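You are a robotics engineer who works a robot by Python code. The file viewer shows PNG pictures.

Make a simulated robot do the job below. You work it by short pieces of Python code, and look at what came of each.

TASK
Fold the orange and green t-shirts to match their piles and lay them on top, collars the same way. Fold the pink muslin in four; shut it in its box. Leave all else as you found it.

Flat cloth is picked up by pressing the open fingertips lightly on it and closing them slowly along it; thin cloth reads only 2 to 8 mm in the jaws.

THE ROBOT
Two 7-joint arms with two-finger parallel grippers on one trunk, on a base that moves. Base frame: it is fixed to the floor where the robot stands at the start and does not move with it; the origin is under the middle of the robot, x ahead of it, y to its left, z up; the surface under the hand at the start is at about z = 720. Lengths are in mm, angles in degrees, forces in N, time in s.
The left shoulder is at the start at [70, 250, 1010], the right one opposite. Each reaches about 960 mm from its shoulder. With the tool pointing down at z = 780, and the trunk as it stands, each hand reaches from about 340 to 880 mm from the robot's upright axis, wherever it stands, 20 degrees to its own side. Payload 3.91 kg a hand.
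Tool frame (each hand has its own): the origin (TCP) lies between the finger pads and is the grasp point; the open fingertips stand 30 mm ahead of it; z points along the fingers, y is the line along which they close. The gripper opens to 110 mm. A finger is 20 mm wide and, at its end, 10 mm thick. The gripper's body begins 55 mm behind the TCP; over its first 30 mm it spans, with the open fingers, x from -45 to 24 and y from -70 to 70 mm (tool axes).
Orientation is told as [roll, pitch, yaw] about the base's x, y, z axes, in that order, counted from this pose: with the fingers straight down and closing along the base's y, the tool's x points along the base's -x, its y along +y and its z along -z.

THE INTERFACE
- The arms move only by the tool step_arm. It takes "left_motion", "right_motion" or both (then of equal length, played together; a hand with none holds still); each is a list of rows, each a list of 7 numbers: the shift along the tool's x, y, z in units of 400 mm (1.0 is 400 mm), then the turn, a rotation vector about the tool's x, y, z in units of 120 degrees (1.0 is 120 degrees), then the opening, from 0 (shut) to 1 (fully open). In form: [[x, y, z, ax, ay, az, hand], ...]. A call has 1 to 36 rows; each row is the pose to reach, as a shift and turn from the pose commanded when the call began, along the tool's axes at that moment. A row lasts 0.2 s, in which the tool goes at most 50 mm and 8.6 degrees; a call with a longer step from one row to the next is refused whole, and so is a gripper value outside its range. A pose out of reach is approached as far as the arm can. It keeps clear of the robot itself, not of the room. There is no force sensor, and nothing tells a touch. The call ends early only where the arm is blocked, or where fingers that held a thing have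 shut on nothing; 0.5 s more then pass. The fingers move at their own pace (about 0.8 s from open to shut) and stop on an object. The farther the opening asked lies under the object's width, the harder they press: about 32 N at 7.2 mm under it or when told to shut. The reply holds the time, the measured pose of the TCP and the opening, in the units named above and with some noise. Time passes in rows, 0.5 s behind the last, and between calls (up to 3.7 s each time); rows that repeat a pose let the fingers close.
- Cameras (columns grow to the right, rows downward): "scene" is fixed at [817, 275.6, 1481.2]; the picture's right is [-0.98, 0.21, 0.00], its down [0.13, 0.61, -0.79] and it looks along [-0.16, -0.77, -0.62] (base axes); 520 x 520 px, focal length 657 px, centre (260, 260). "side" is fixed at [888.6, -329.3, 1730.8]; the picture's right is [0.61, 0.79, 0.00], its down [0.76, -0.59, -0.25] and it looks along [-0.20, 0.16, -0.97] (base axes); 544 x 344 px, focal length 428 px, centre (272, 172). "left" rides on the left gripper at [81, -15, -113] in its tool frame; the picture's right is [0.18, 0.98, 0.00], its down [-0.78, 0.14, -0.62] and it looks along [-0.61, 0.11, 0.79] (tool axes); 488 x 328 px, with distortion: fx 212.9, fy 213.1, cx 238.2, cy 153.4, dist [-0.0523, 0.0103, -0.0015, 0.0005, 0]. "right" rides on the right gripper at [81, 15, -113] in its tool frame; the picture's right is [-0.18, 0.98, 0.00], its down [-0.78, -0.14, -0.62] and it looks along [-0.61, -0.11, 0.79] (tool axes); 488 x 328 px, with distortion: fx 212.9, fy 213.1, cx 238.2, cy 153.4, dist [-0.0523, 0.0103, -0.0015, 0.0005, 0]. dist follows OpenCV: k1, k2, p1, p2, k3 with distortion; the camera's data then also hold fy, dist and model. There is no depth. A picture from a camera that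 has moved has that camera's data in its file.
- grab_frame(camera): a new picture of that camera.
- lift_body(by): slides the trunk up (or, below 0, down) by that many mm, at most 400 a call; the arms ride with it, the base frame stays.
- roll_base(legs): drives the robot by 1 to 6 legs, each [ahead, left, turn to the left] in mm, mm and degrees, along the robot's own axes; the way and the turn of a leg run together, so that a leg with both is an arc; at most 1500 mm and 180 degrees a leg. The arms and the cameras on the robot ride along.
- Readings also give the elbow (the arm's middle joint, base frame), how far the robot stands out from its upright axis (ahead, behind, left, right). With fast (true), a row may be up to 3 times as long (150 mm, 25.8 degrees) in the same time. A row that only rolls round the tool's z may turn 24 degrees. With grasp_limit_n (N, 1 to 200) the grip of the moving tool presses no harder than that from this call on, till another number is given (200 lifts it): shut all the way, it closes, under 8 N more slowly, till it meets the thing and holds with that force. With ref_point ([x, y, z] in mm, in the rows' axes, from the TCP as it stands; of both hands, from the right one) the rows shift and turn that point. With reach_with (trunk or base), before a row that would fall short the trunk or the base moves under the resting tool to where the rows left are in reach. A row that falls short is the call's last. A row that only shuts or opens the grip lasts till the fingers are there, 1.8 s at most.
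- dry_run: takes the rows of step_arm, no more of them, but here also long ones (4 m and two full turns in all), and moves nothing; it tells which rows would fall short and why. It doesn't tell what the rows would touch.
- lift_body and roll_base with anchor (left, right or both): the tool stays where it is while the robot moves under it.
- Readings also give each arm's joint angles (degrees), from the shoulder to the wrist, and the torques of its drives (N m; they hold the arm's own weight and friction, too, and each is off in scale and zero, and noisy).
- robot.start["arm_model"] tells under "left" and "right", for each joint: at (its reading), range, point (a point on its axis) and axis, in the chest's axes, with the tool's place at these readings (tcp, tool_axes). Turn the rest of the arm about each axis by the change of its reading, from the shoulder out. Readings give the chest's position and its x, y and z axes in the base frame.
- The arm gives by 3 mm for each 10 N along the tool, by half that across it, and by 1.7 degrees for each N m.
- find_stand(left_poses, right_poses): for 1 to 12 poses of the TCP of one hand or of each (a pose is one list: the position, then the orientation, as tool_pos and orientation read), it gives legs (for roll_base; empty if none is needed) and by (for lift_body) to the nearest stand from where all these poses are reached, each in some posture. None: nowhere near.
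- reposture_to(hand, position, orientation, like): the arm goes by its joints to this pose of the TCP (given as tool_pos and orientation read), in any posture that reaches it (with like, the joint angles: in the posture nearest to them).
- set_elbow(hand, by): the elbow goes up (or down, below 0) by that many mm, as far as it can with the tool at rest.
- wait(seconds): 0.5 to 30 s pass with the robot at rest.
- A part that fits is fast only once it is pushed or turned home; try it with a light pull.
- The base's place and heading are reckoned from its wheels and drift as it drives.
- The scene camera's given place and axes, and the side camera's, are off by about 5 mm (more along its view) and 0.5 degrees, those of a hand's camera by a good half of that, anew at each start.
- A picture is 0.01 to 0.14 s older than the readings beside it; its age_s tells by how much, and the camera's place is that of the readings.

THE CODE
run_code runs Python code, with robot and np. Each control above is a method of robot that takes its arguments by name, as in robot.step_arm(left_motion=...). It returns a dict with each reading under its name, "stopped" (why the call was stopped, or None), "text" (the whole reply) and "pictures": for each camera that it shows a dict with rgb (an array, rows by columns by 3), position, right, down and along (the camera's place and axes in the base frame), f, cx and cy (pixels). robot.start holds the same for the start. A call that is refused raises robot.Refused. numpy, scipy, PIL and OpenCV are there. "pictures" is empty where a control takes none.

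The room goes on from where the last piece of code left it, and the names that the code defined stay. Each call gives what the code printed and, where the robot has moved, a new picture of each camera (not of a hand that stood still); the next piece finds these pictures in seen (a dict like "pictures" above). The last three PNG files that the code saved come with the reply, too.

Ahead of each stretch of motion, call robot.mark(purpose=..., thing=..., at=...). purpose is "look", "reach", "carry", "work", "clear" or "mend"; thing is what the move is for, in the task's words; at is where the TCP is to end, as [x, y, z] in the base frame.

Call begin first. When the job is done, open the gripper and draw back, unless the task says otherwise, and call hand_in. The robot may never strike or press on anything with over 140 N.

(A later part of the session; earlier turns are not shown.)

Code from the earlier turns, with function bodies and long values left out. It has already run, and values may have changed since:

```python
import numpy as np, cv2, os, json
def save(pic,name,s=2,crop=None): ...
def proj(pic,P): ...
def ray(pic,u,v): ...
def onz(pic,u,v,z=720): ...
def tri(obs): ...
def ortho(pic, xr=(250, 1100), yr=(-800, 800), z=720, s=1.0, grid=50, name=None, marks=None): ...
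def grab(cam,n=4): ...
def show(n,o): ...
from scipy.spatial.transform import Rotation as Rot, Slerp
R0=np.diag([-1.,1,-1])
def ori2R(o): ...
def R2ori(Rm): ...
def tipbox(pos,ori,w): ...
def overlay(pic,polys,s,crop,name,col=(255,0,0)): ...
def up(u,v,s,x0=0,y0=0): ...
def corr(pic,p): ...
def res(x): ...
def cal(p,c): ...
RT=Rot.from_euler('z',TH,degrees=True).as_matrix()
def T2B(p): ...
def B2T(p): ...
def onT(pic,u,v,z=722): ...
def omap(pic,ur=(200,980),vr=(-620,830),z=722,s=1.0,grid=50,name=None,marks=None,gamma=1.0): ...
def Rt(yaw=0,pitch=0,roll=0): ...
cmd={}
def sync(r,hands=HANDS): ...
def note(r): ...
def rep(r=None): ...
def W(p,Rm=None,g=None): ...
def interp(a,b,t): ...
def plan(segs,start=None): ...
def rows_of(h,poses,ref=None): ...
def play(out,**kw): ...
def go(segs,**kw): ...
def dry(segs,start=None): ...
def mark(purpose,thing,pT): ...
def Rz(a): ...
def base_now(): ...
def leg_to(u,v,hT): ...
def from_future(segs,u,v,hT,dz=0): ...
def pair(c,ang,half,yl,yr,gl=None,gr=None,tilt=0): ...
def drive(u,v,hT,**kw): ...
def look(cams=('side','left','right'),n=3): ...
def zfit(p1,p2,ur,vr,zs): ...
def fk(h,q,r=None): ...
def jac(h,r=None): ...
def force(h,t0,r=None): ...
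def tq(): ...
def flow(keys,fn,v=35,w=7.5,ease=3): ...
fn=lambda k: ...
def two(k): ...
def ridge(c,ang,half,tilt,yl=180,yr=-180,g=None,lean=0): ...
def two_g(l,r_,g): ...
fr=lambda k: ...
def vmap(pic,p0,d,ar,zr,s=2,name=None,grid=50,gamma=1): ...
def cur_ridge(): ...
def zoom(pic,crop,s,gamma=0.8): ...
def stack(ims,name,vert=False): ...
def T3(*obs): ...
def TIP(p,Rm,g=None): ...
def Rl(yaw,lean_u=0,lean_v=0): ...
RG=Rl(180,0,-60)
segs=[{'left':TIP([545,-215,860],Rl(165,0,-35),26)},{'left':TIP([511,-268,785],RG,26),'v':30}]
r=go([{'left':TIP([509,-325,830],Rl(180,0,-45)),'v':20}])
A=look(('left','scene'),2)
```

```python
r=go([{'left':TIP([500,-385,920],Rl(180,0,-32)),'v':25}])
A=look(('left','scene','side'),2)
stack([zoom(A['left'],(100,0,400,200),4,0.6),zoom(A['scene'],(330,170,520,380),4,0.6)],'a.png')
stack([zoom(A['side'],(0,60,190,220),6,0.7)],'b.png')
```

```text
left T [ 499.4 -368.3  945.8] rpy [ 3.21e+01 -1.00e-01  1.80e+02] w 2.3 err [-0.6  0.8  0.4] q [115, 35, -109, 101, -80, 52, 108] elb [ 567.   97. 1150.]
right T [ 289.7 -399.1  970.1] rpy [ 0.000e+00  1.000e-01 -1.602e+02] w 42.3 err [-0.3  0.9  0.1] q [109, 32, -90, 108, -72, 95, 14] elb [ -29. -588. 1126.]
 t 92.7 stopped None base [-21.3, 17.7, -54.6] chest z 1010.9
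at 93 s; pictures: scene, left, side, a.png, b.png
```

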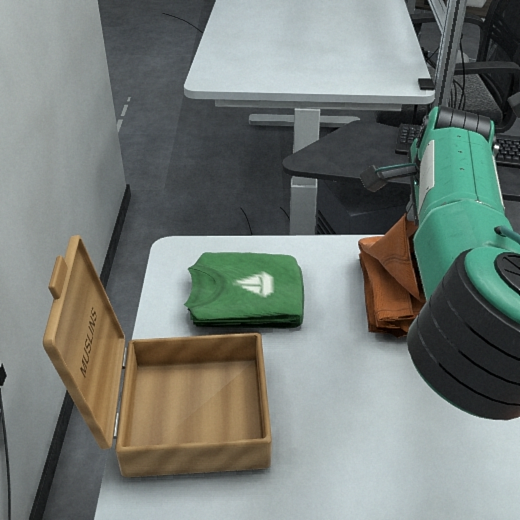

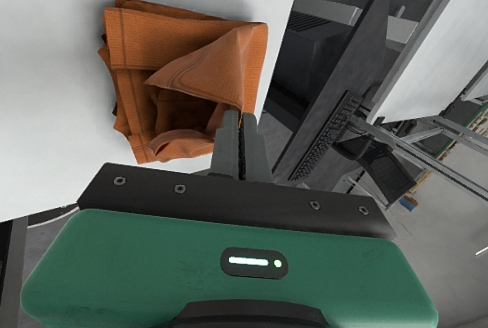

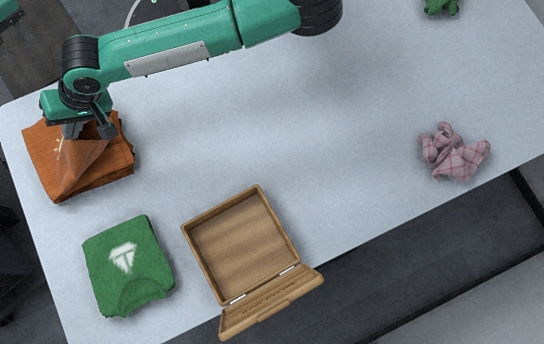

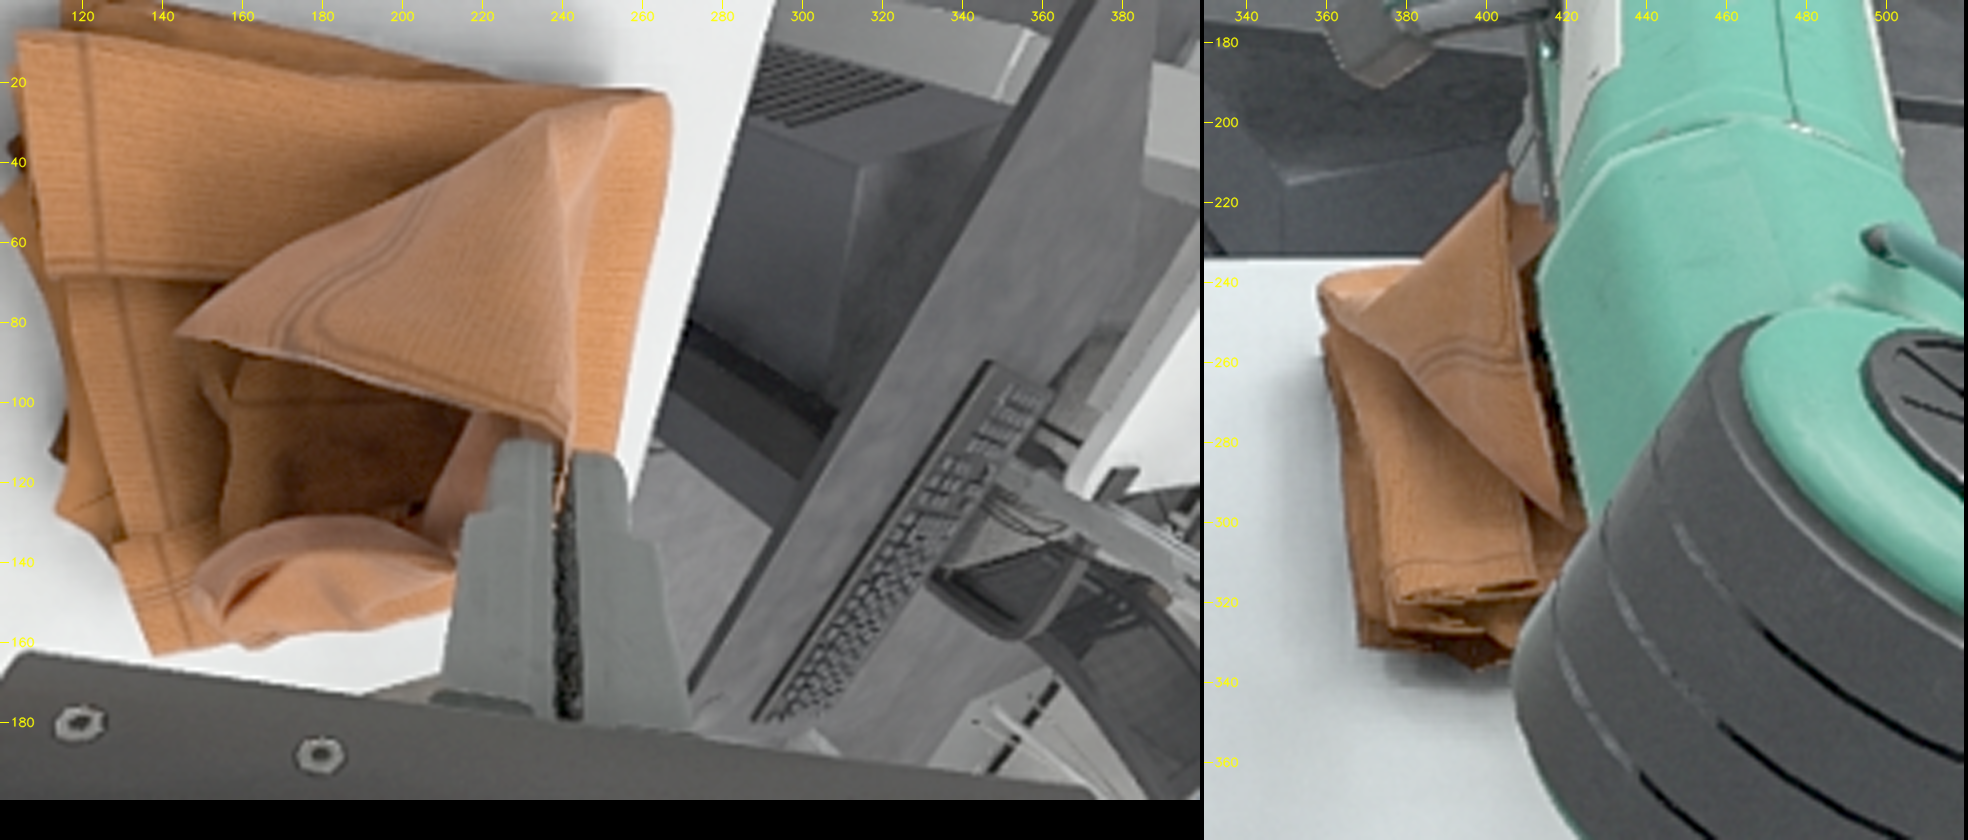

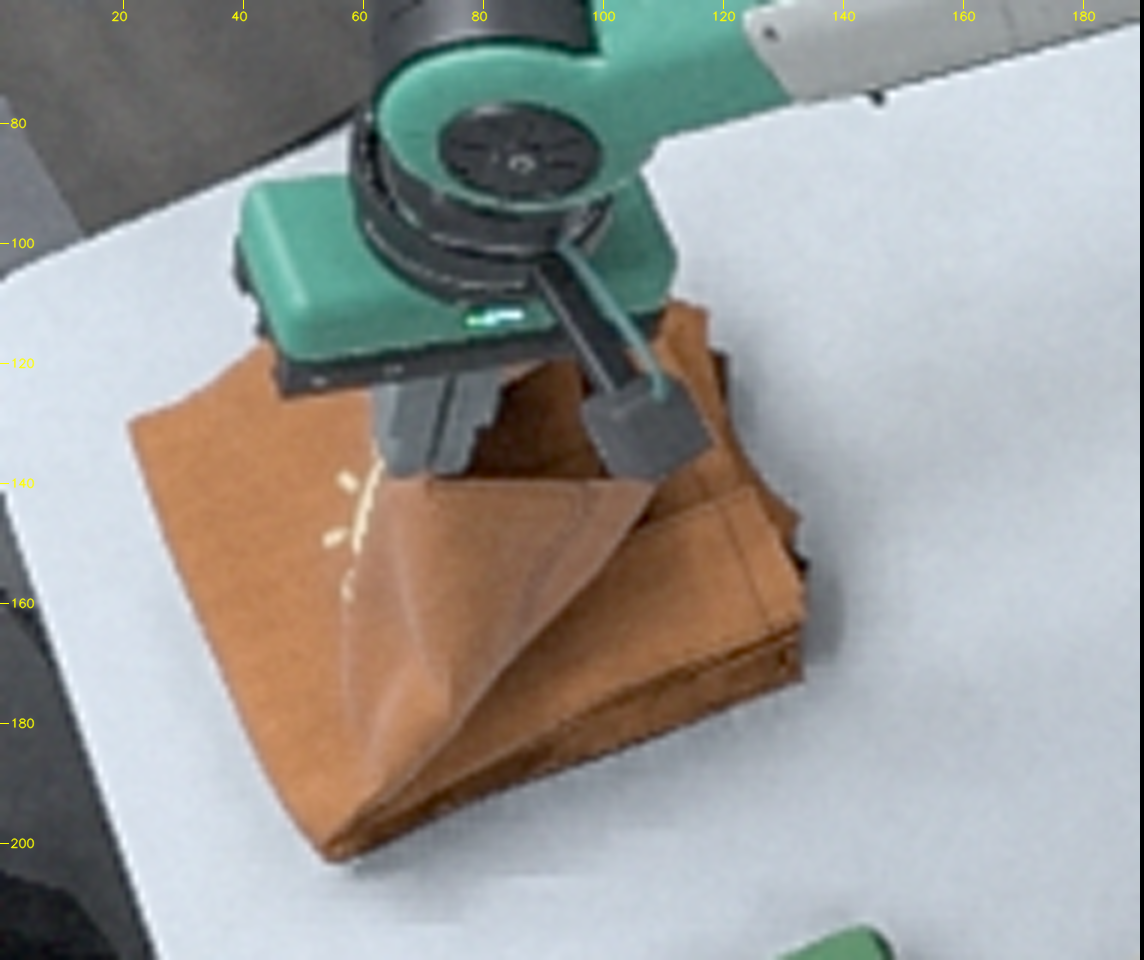

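```python
mark('mend','orange t-shirt',[490,280,770])
f1=lambda k:{'left':TIP(k[:3],Rl(k[3],0,k[4]))}
segs=flow([[500,-385,920,180,-32],[480,-400,1080,180,-12],[450,-385,1275,180,0]],f1,v=35)
r=dry(segs)
if 'every row' in r['text']:
    r=go(segs)
    if r['left_width']>1.2:
        r=drive(-65,25,-18)
A=look(('left','scene','side','right'),2)
```

```text
14 rows: left hand would fall short: row 14 (row 14: joint 3, 6 at its end (1 is at the shoulder); short by 7.0 mm and 0.0 degrees; the last pose is in reach with the trunk moved by 100.0 mm; with reach_with the robot looks for a place from which the rows are in reach)
at 93 s; pictures: scene, side
```

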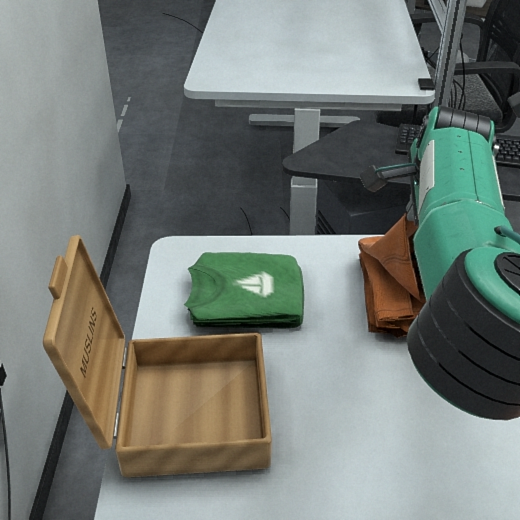

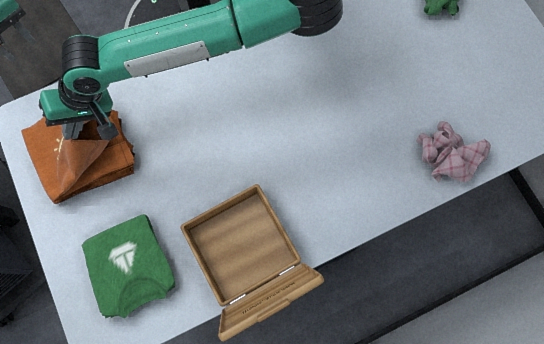

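```python
segs=flow([[500,-385,920,180,-32],[495,-385,1080,180,-28],[485,-350,1270,180,-28]],f1,v=35)
r=dry(segs)
if 'every row' in r['text']:
    r=go(segs)
    if r['left_width']>1.2:
        r=drive(-65,25,-18)
A=look(('left','scene','side','right'),2)
```

```text
14 rows: every row is in reach
left T [ 484.3 -335.3 1296.8] rpy [  27.8    0.3 -179.9] w 2.3 err [-0.7  0.6  0.3] q [137, 24, -95, 67, -56, 90, 93] elb [ 480.   78. 1281.]
right T [ 289.7 -399.1  970.2] rpy [ 0.000e+00  1.000e-01 -1.602e+02] w 42.3 err [-0.3  0.9  0.2] q [109, 32, -90, 108, -72, 95, 14] elb [ -28. -588. 1125.]
 t 96.4 stopped None base [-21.2, 17.7, -54.6] chest z 1009.5
leg [-41.5 -10.1  24.6]
left T [ 543.5  -79.9 1295.6] rpy [  28.    -0.3 -155.3] w 2.3 err [0. 0. 0.] q [136, 24, -95, 67, -55, 90, 93] elb [ 368.  295. 1280.]
right T [ 392.7 -219.3  969.8] rpy [ 0.000e+00  1.000e-01 -1.356e+02] w 42.3 err [0. 0. 0.] q [109, 32, -90, 108, -72, 95, 14] elb [ 182. -523. 1125.]
 t 98.4 stopped None base [-62.7, 37.1, -29.4] chest z 1009.6
at 101 s; pictures: scene, right, left, side
```

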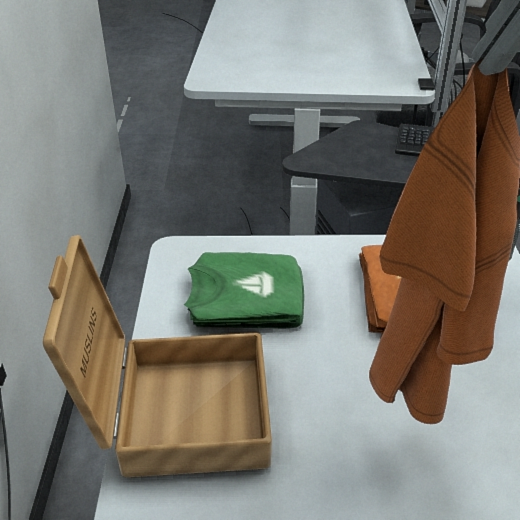

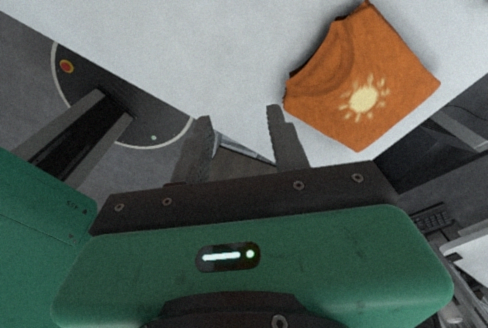

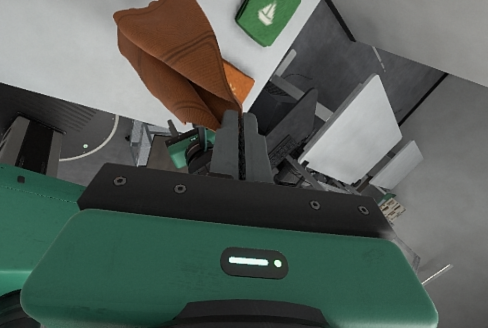

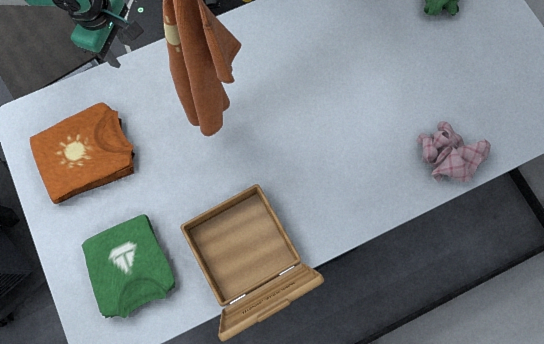

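```python
A=look(('left','scene','side'),5)
stack([zoom(A['scene'],(350,180,520,440),4,0.5),zoom(A['side'],(150,0,260,150),7,0.55)],'a.png')
stack([zoom(A['left'],(100,0,280,140),7,0.6)],'b.png')
```

```text
at 105 s; pictures: a.png, b.png
```

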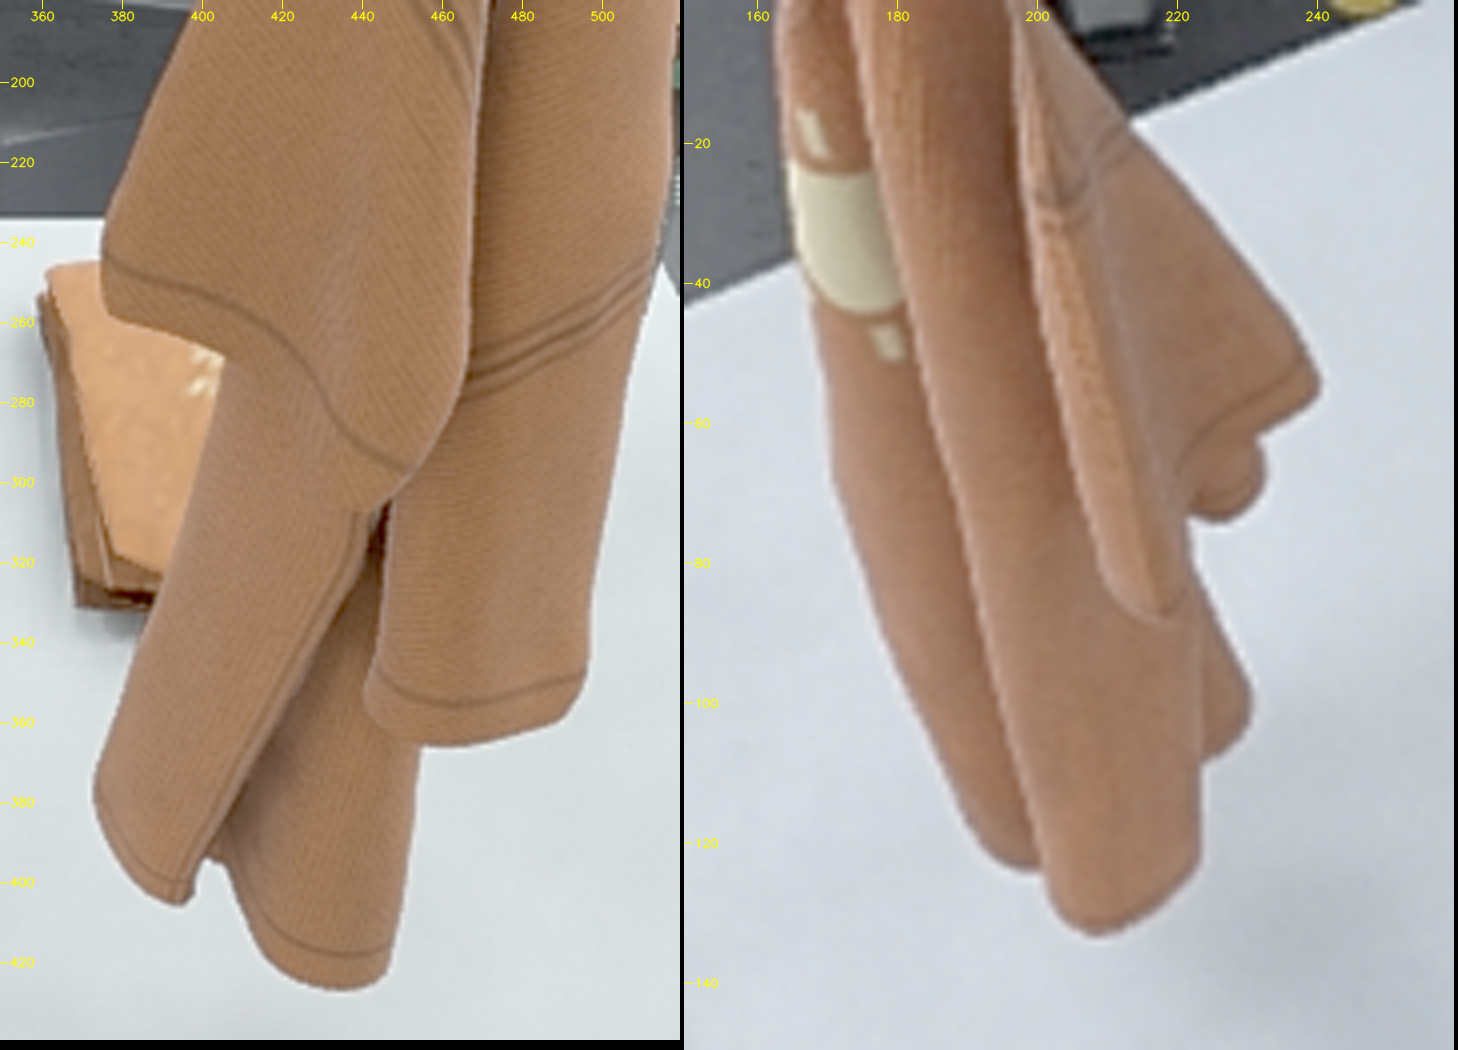

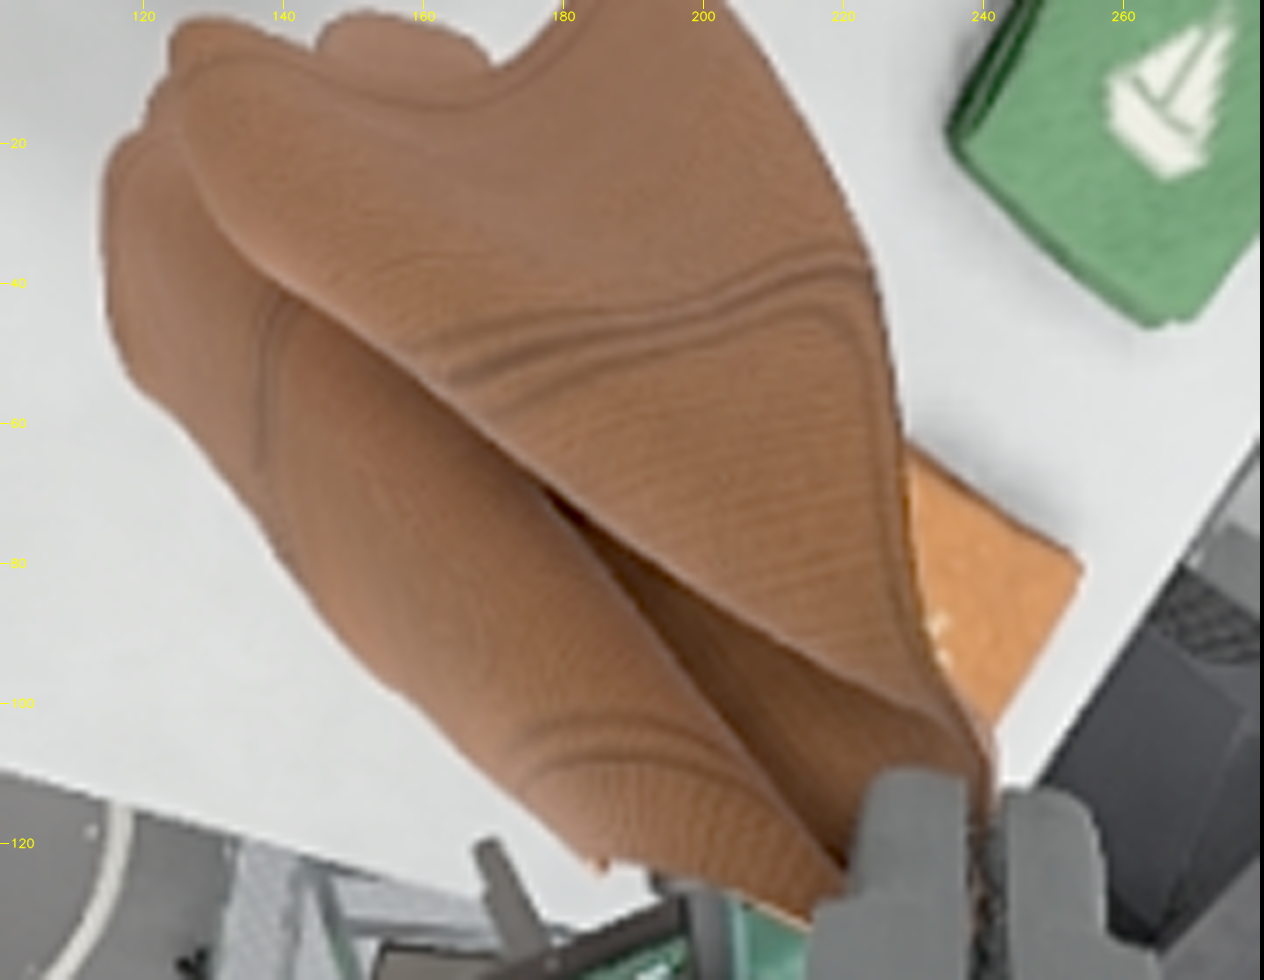

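```python
print('H2',T3((A['scene'],398,402),(A['side'],223,122)))
print('far flute out',T3((A['scene'],373,378),(A['side'],208,133)))
print('near flute bottom',T3((A['scene'],432,427),(A['side'],229,104)))
print('far sleeve top corner',T3((A['scene'],377,258),(A['side'],217,87)))
print('far sleeve low',T3((A['scene'],440,307),(A['side'],240,55)))
i1=vmap(A['scene'],(0,-70),(1,0),(380,700),(720,1300),s=1.6,gamma=.6); i2=vmap(A['side'],(550,0),(0,1),(-250,70),(720,1300),s=1.6,gamma=.6)
stack([i1,i2],'a.png')
```

```text
H2 (array([569.7, -87.5, 832.7]), array([5.1, 5.1]))
far flute out (array([ 588.5, -126.7,  836.3]), array([2.5, 2.5]))
near flute bottom (array([532.3, -56.9, 823.4]), array([5., 5.]))
far sleeve top corner (array([ 614.4,  -83.7, 1067.9]), array([4.9, 4.9]))
far sleeve low (array([ 565.4,  -22.8, 1054.5]), array([0.8, 0.8]))
at 105 s; pictures: a.png
```

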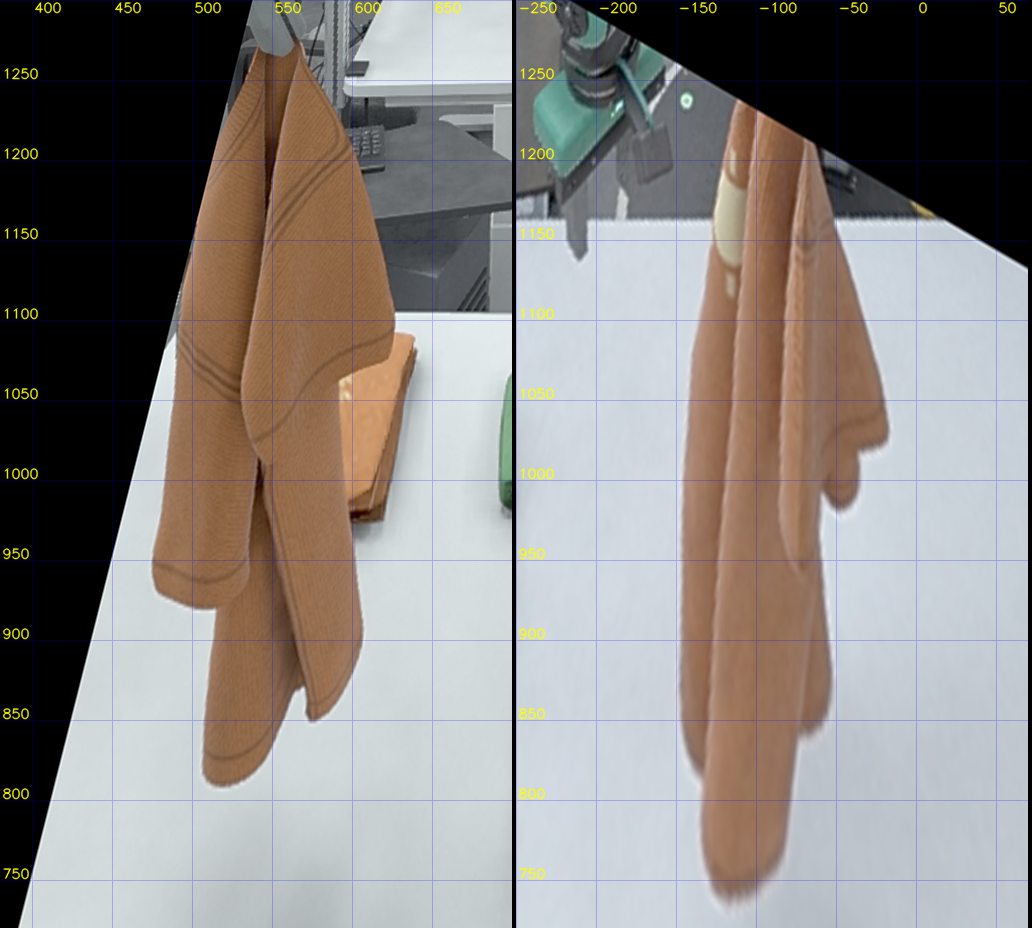

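```python
mark('mend','orange t-shirt',[592,-130,860])
RH=Rl(-90,0,58)
segs=[{'right':TIP([510,-225,915],Rl(-110,0,28),56)},{'right':TIP([592,-185,880],RH,56),'v':30}]
r=dry(segs+[{'right':TIP([592,-105,845],RH,56)}])
if 'every row' in r['text']:
    r=go(segs)
    A=look(('side','scene','right'),3)
    stack([zoom(A['right'],(100,0,400,200),4,0.6),zoom(A['side'],(130,20,260,180),5,0.6)],'a.png')
```

```text
12 rows: every row is in reach
left T [ 542.7  -79.5 1296.3] rpy [  28.1   -0.2 -155.4] w 2.3 err [-0.8  0.4  0.7] q [136, 24, -95, 67, -55, 90, 93] elb [ 368.  296. 1280.]
right T [ 592.7 -209.4  896.6] rpy [  0.1  57.9 -90.2] w 56.4 err [0.7 1.1 0.7] q [78, 22, -67, 64, -55, 79, -70] elb [ 238. -475.  937.]
 t 108.6 stopped None base [-62.7, 37.1, -29.4] chest z 1009.6
at 109 s; pictures: scene, right, side, a.png
```

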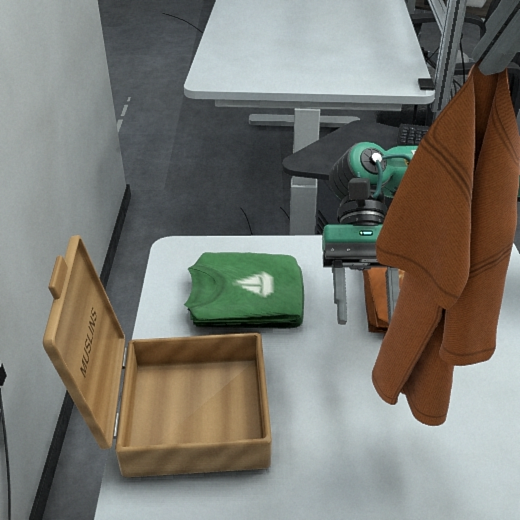

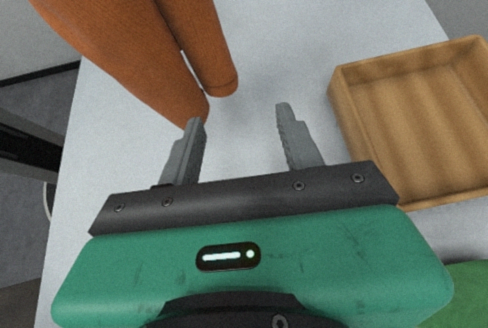

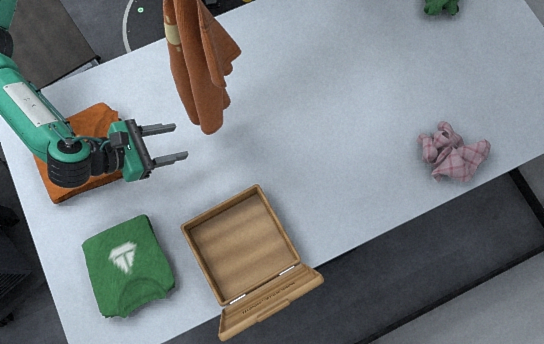

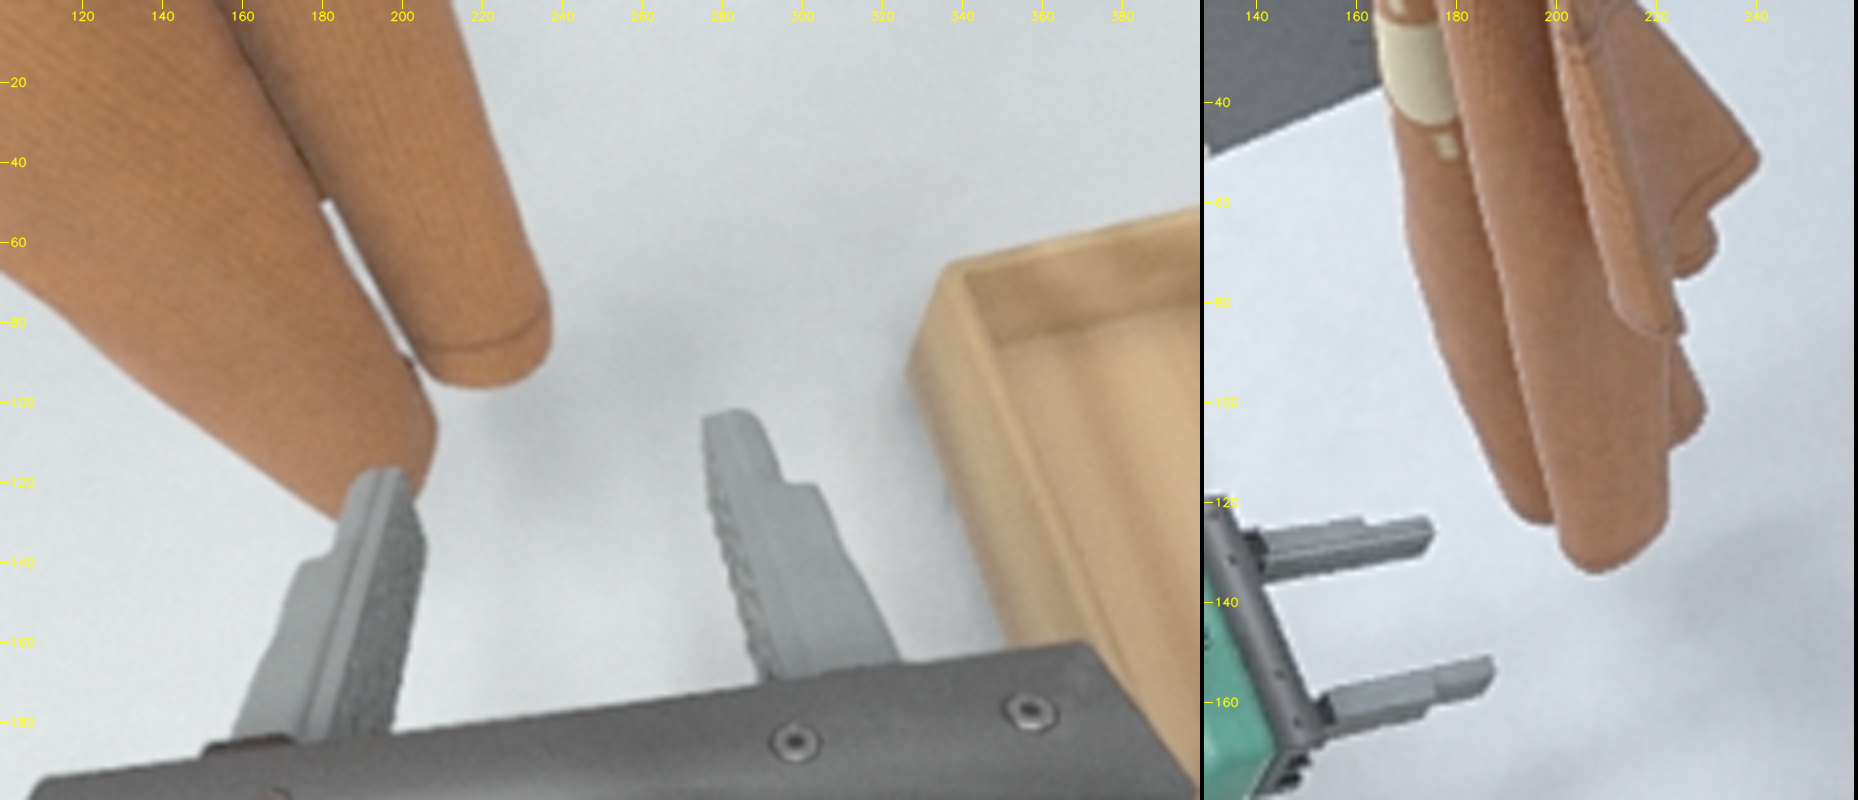

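```python
print('flute front hem',T3((A['right'],218,96),(A['side'],201.5,128)))
print('flute far side',T3((A['right'],237,82),(A['side'],212,133)))
for z in (835,845,855): print(z,[B2T(onz(A['right'],u,v,z)).round() for u,v in ((205,92),(218,96),(237,82),(208,105))])
```

```text
flute front hem (array([ 573.6, -135.1,  850.4]), array([1.2, 1.2]))
flute far side (array([ 593.1, -119.2,  846.8]), array([0.6, 0.6]))
835 [array([ 555., -115.,  835.]), array([ 569., -123.,  835.]), array([ 592., -109.,  835.]), array([ 558., -132.,  835.])]
845 [array([ 558., -123.,  845.]), array([ 571., -130.,  845.]), array([ 592., -117.,  845.]), array([ 560., -139.,  845.])]
855 [array([ 561., -130.,  855.]), array([ 573., -138.,  855.]), array([ 593., -126.,  855.]), array([ 563., -146.,  855.])]
at 109 s; pictures: none, as the robot has not moved
```

```python
r=go([{'right':TIP([585,-150,868],RH,50),'v':20},{'right':TIP([584,-104,857],RH,50),'v':16},{'right':TIP([577,-104,857],RH,0),'n':4},{'n':2}])
A=look(('side','scene','right'),2)
stack([zoom(A['right'],(100,0,400,200),4,0.6),zoom(A['scene'],(310,270,500,450),4,0.6)],'a.png')
```

```text
left T [ 542.8  -79.2 1296.3] rpy [  28.1   -0.3 -155.4] w 2.3 err [-0.7  0.8  0.7] q [136, 24, -95, 67, -55, 90, 93] elb [ 368.  296. 1280.]
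right T [ 577.4 -127.8  873.2] rpy [  0.4  57.9 -89.9] w 4.6 err [0.4 1.6 0.3] q [76, 19, -70, 71, -57, 70, -65] elb [ 247. -458.  922.]
 t 110.9 stopped None base [-62.7, 37.1, -29.4] chest z 1009.7
at 112 s; pictures: scene, right, side, a.png
```

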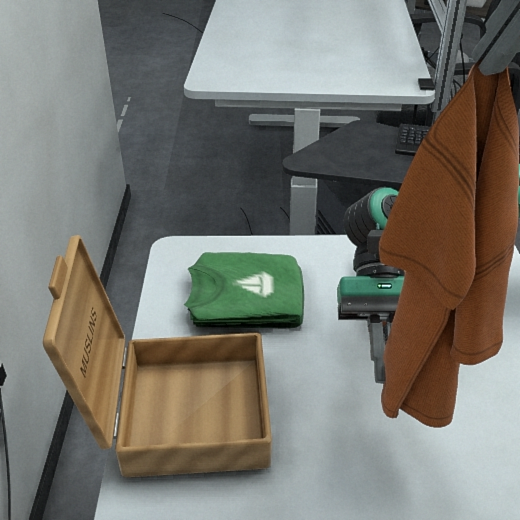

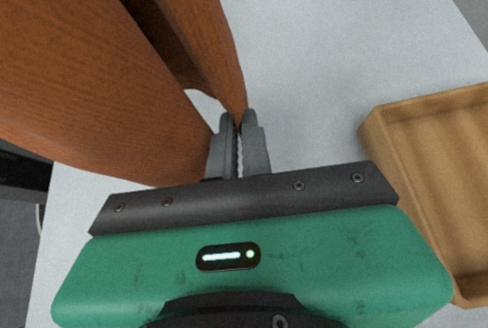

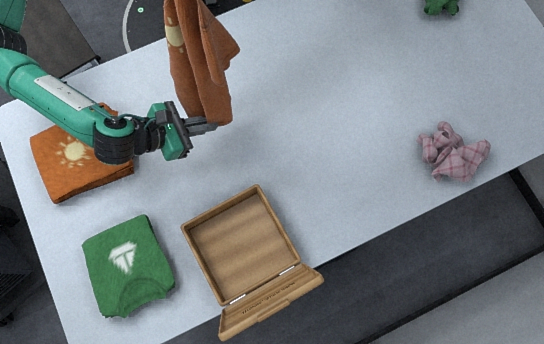

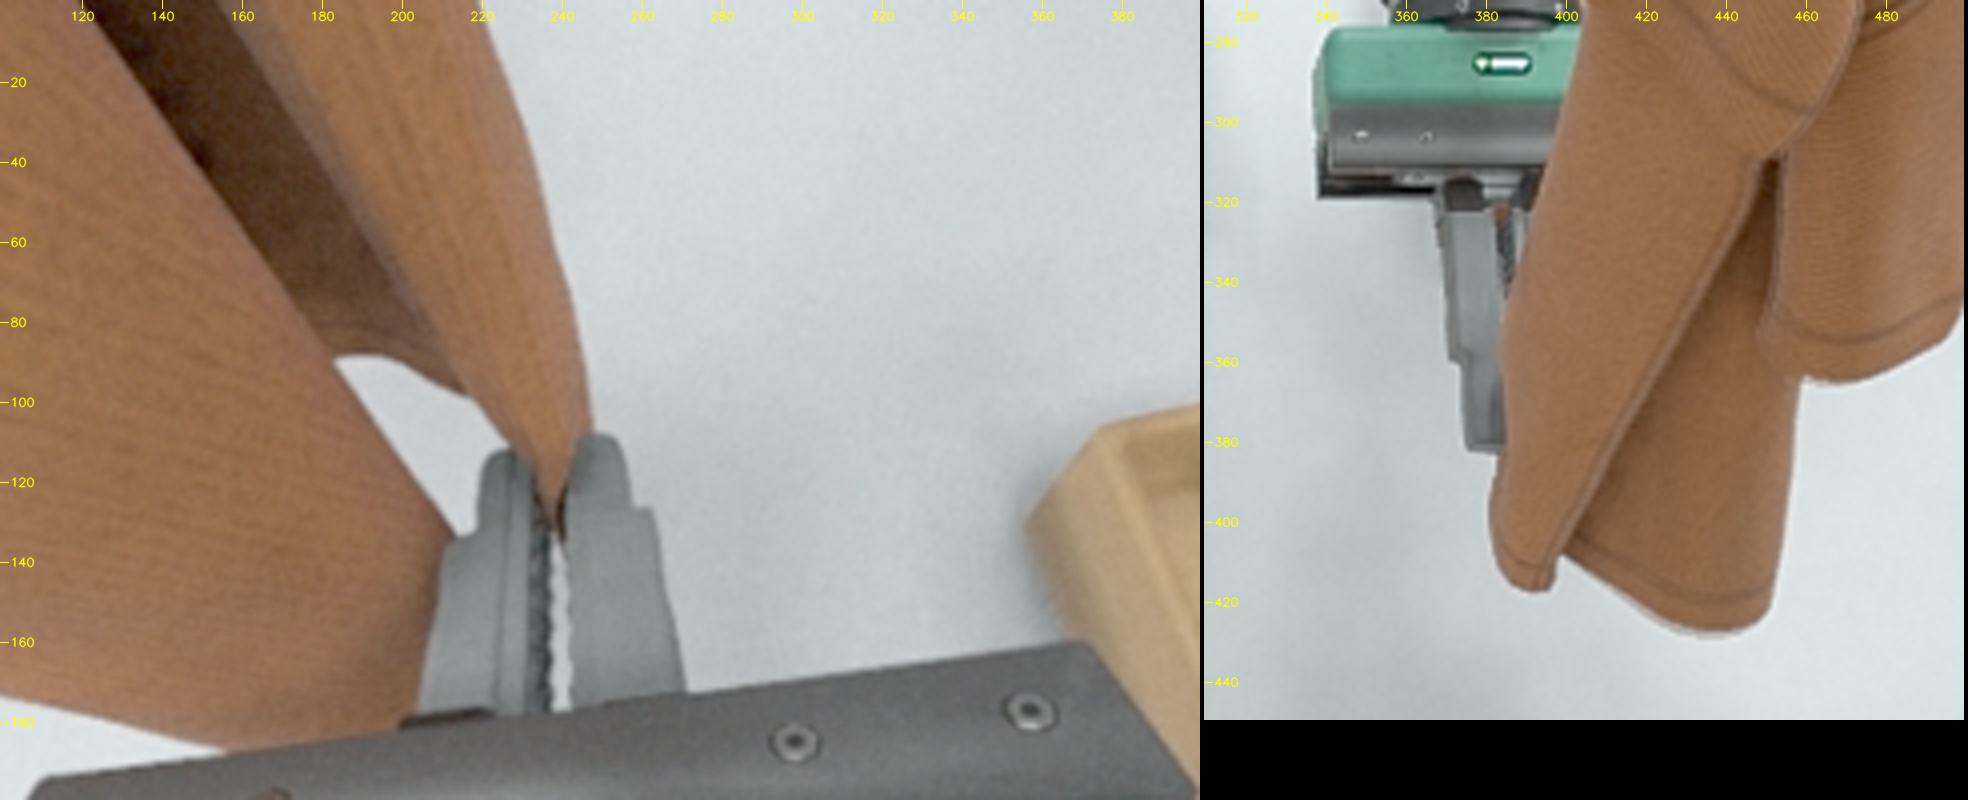

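```python
def tipT(h): return B2T(cmd[h][0]+30*cmd[h][1][:,2])
def slerpR(Ra,Rb,t): return Ra@Rot.from_rotvec(Rot.from_matrix(Ra.T@Rb).as_rotvec()*t).as_matrix()
def hang_path(tl1,tr1,RL1,RR1,lift=0,Rmid=None):
    """both tips go to new places; the line between them turns, its length changes evenly"""
    tl0,tr0=tipT('left'),tipT('right'); RL0,RR0=cmd['left'][1],cmd['right'][1]
    tl1=np.array(tl1,float); tr1=np.array(tr1,float)
    d0=tl0-tr0; d1=tl1-tr1; n0,n1=np.linalg.norm(d0),np.linalg.norm(d1)
    ax=np.cross(d0,d1); an=np.arctan2(np.linalg.norm(ax),d0@d1); ax=ax/(np.linalg.norm(ax)+1e-9)
    def fn(k):
        t=k[0]; c=(tl0+tr0)/2*(1-t)+(tl1+tr1)/2*t+[0,0,lift*np.sin(np.pi*t)]
        d=Rot.from_rotvec(ax*an*t).apply(d0/n0)*(n0+(n1-n0)*t)
        return {'left':TIP(c+d/2,slerpR(RL0,RL1,t)),'right':TIP(c-d/2,slerpR(RR0,RR1,t))}
    return fn
print(tipT('left'),tipT('right'),np.linalg.norm(tipT('left')-tipT('right')))
fn2=hang_path([335,215,1085],[335,-195,1085],Rl(90,0,-45),Rl(-90,0,-5),lift=25)
segs=flow([[0],[1]],fn2,v=32,w=7)
lay=[{'left':TIP([650,215,735],Rl(90,0,-45)),'right':TIP([650,-195,735],Rl(-90,0,-5))}]
r=dry(segs+lay)
```

```text
[ 549.25802768  -92.80081811 1269.11193531] [ 577. -104.  857.] 413.19642535817746
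30 rows: every row is in reach
at 112 s; pictures: scene, side
```

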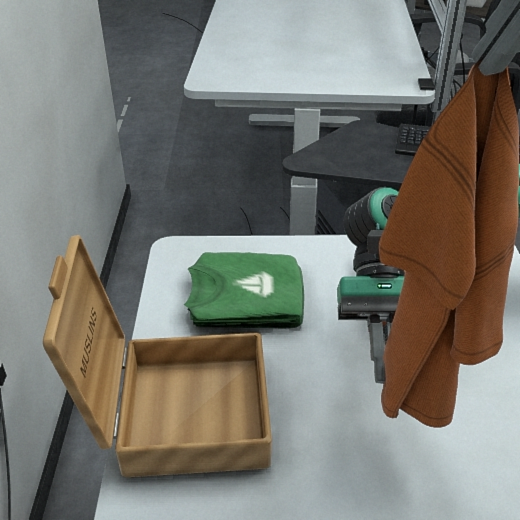

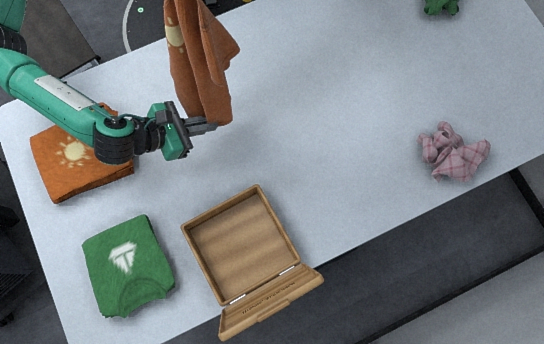

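```python
r=go(segs)
A=look(('side','scene','left','right'),2)
```

```text
left T [ 335.1  237.6 1106.2] rpy [ 0.  44.9 90. ] w 2.3 err [ 0.1  1.4 -0. ] q [122, 94, -74, 129, -38, 86, -20] elb [ 191.  623. 1010.]
right T [ 334.4 -191.2 1114.1] rpy [  0.1  -5.  -90.2] w 4.6 err [-0.6  1.2 -0.8] q [129, 28, -90, 104, -55, 103, -29] elb [ 142. -486. 1236.]
 t 117.3 stopped None base [-62.7, 37.1, -29.4] chest z 1009.1
at 118 s; pictures: scene, right, left, side
```

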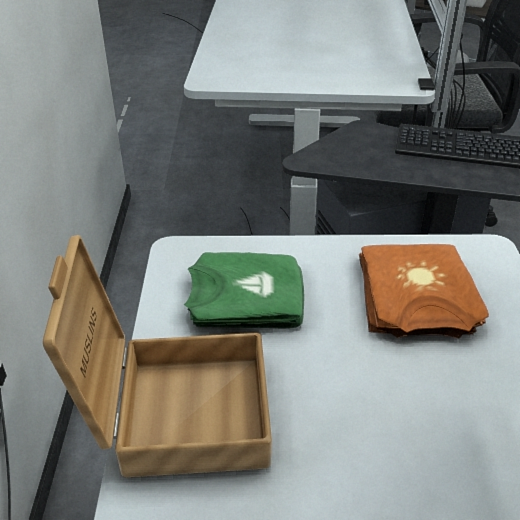

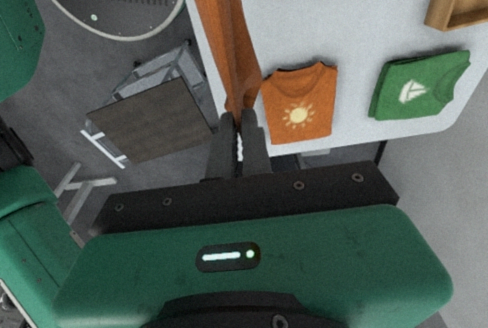

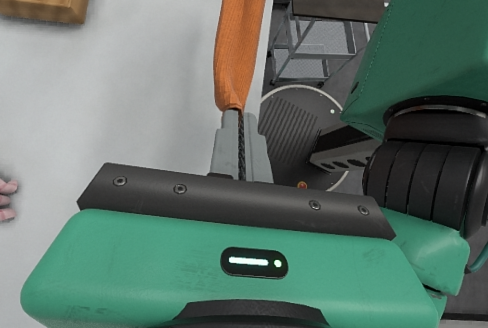

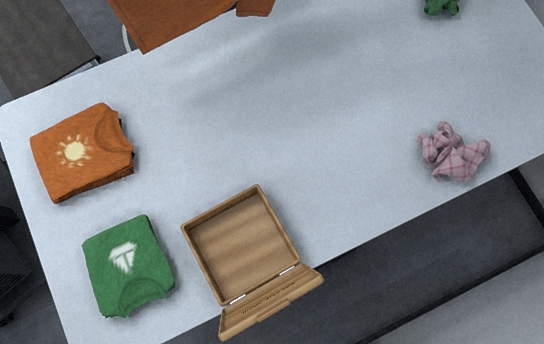

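```python
RLa,RRa=Rl(90,0,-45),Rl(-90,0,-5)
fl=lambda k:{'left':TIP([k[0],215,k[1]],RLa),'right':TIP([k[0],-195,k[1]-3],RRa)}
r=go(flow([[335,1085],[355,1035],[490,895],[630,755],[655,742]],fl,v=28))
A=look(('side','scene','left','right'),2)
_=omap(A['side'],(220,780),(-300,330),s=2,name='a.png')
```

```text
left T [655.2 237.6 764. ] rpy [ 0.1 45.1 90. ] w 2.3 err [0.2 1.4 0.8] q [90, 70, -106, 84, -42, 56, -79] elb [ 339.  542. 1004.]
right T [ 654.8 -192.   768.6] rpy [  0.   -4.9 -90.2] w 4.6 err [-0.2  0.3 -0.3] q [92, -2, -106, 44, -81, 82, -62] elb [ 315. -325. 1019.]
 t 122.9 stopped None base [-62.6, 37.1, -29.5] chest z 1010.2
at 123 s; pictures: scene, right, left, side, a.png
```

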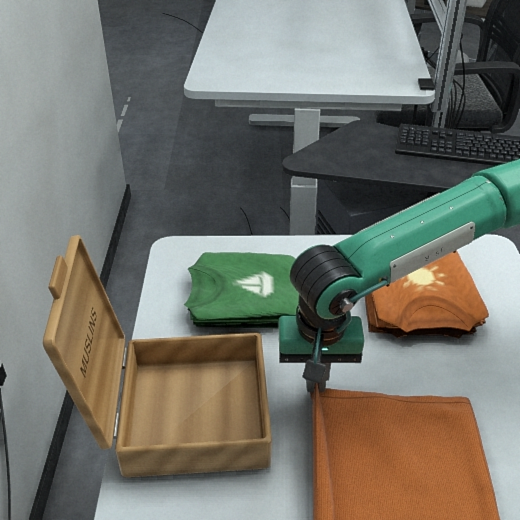

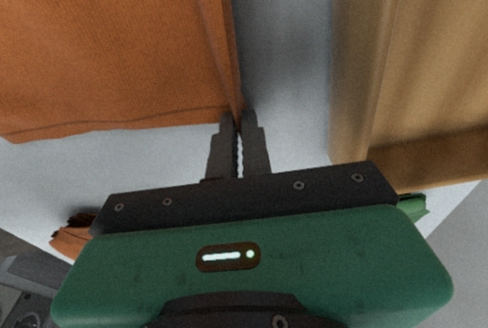

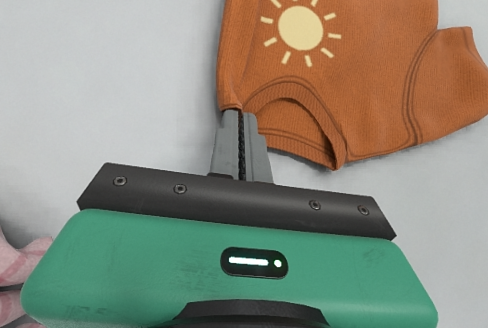

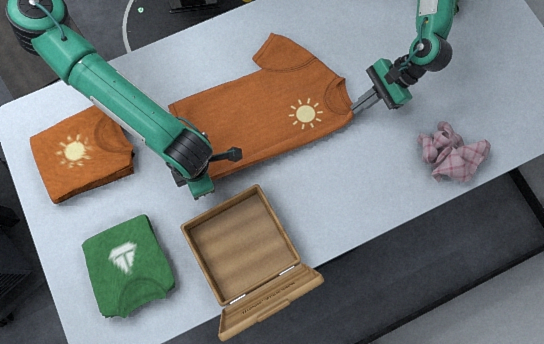

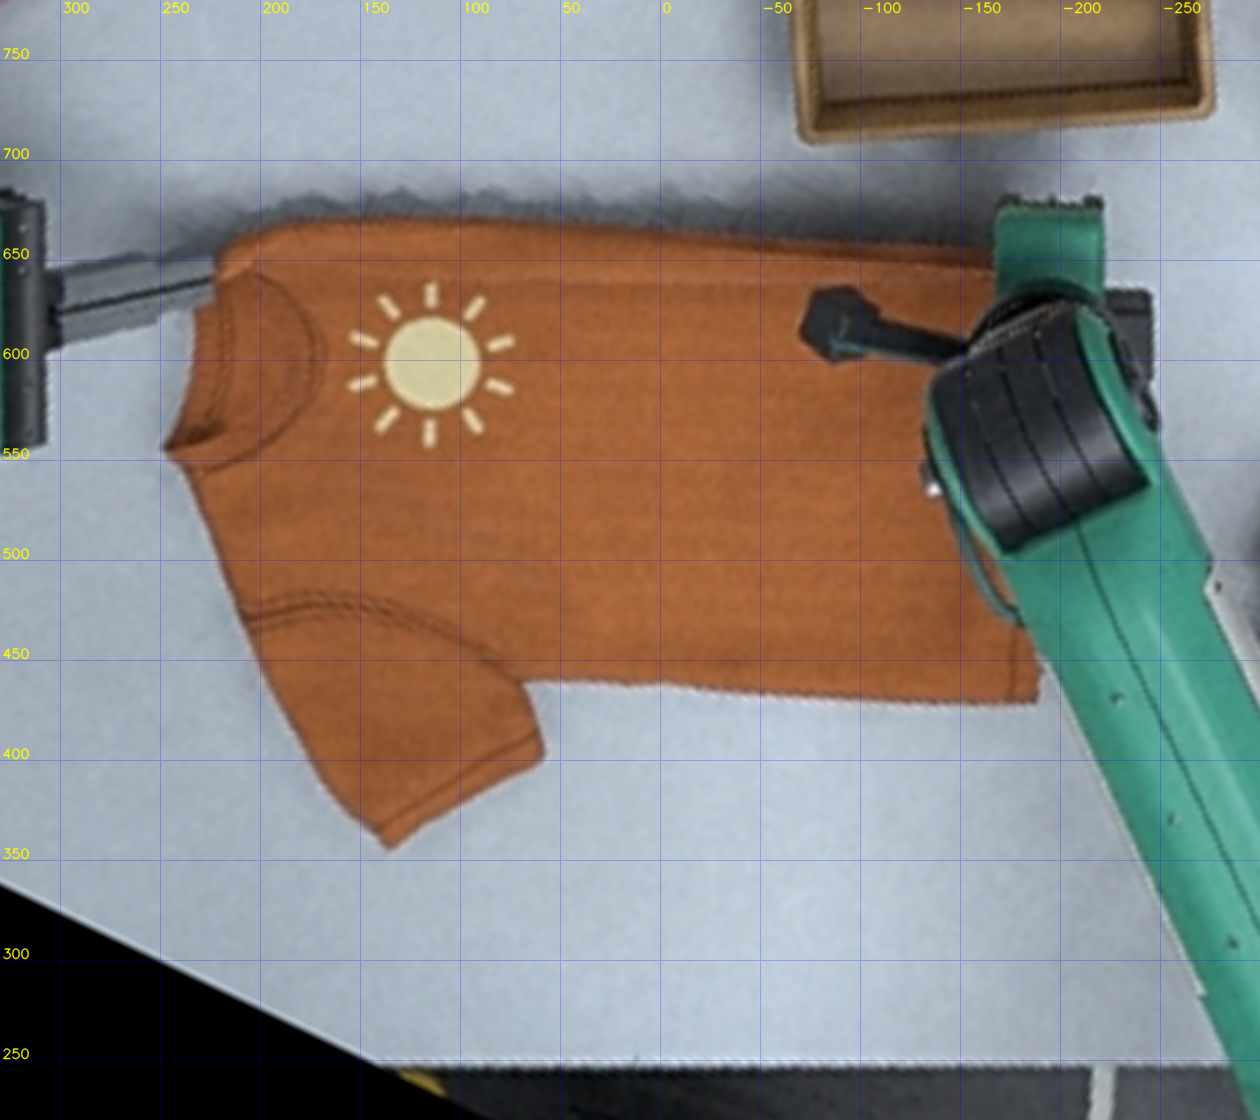

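```python
mark('clear','orange t-shirt',[660,235,800])
r=go([{'left':TIP([658,215,742],RLa,18),'right':TIP([658,-195,739],RRa,18)},{'left':TIP([661,220,747],RLa,28),'right':TIP([661,-195,744],RRa,28)},
      {'left':TIP([661,236,765],RLa,36),'right':TIP([661,-195,764],RRa,36)}])
mark('reach','orange t-shirt',[529,211,752])
r=go([{'left':W([595,232,822],Rl(89,0,-22),42),'right':W([590,-185,815],Rt(-91),42)},{'left':W([529,211,790],Rt(88),42),'right':W([511,-173,790],Rt(-92),42),'v':38}])
A=look(('side','left','right'),3)
_=omap(A['side'],(300,720),(-300,330),s=2,name='a.png')
i1=omap(A['left'],(380,700),(110,290),s=3,marks=[(529,211)])
i2=omap(A['right'],(380,700),(-250,-70),s=3,marks=[(511,-173)])
stack([i1,i2],'b.png')
```

```text
left T [661.5 259.  786.7] rpy [-0.4 45.1 89.6] w 36.1 err [0.5 1.8 0.5] q [91, 71, -104, 82, -42, 60, -79] elb [ 331.  549. 1008.]
right T [ 660.7 -192.   793.7] rpy [ -0.1  -5.  -90.2] w 36.1 err [-0.3  0.3 -0.2] q [94, -4, -105, 41, -80, 85, -64] elb [ 317. -317. 1029.]
 t 124.0 stopped None base [-62.7, 37.1, -29.5] chest z 1010.2
left T [529.8 212.3 790.5] rpy [-0.2  0.1 87.9] w 41.4 err [0.8 1.3 0.5] q [109, 67, -117, 115, -88, 78, -28] elb [ 349.  530. 1058.]
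right T [ 510.6 -172.4  789.2] rpy [ -0.2  -0.3 -91.9] w 40.5 err [-0.4  0.6 -0.8] q [98, 16, -106, 87, -81, 77, -37] elb [ 265. -440. 1063.]
 t 126.4 stopped None base [-62.7, 37.1, -29.5] chest z 1010.4
at 126 s; pictures: scene, right, left, side, a.png, b.png
```

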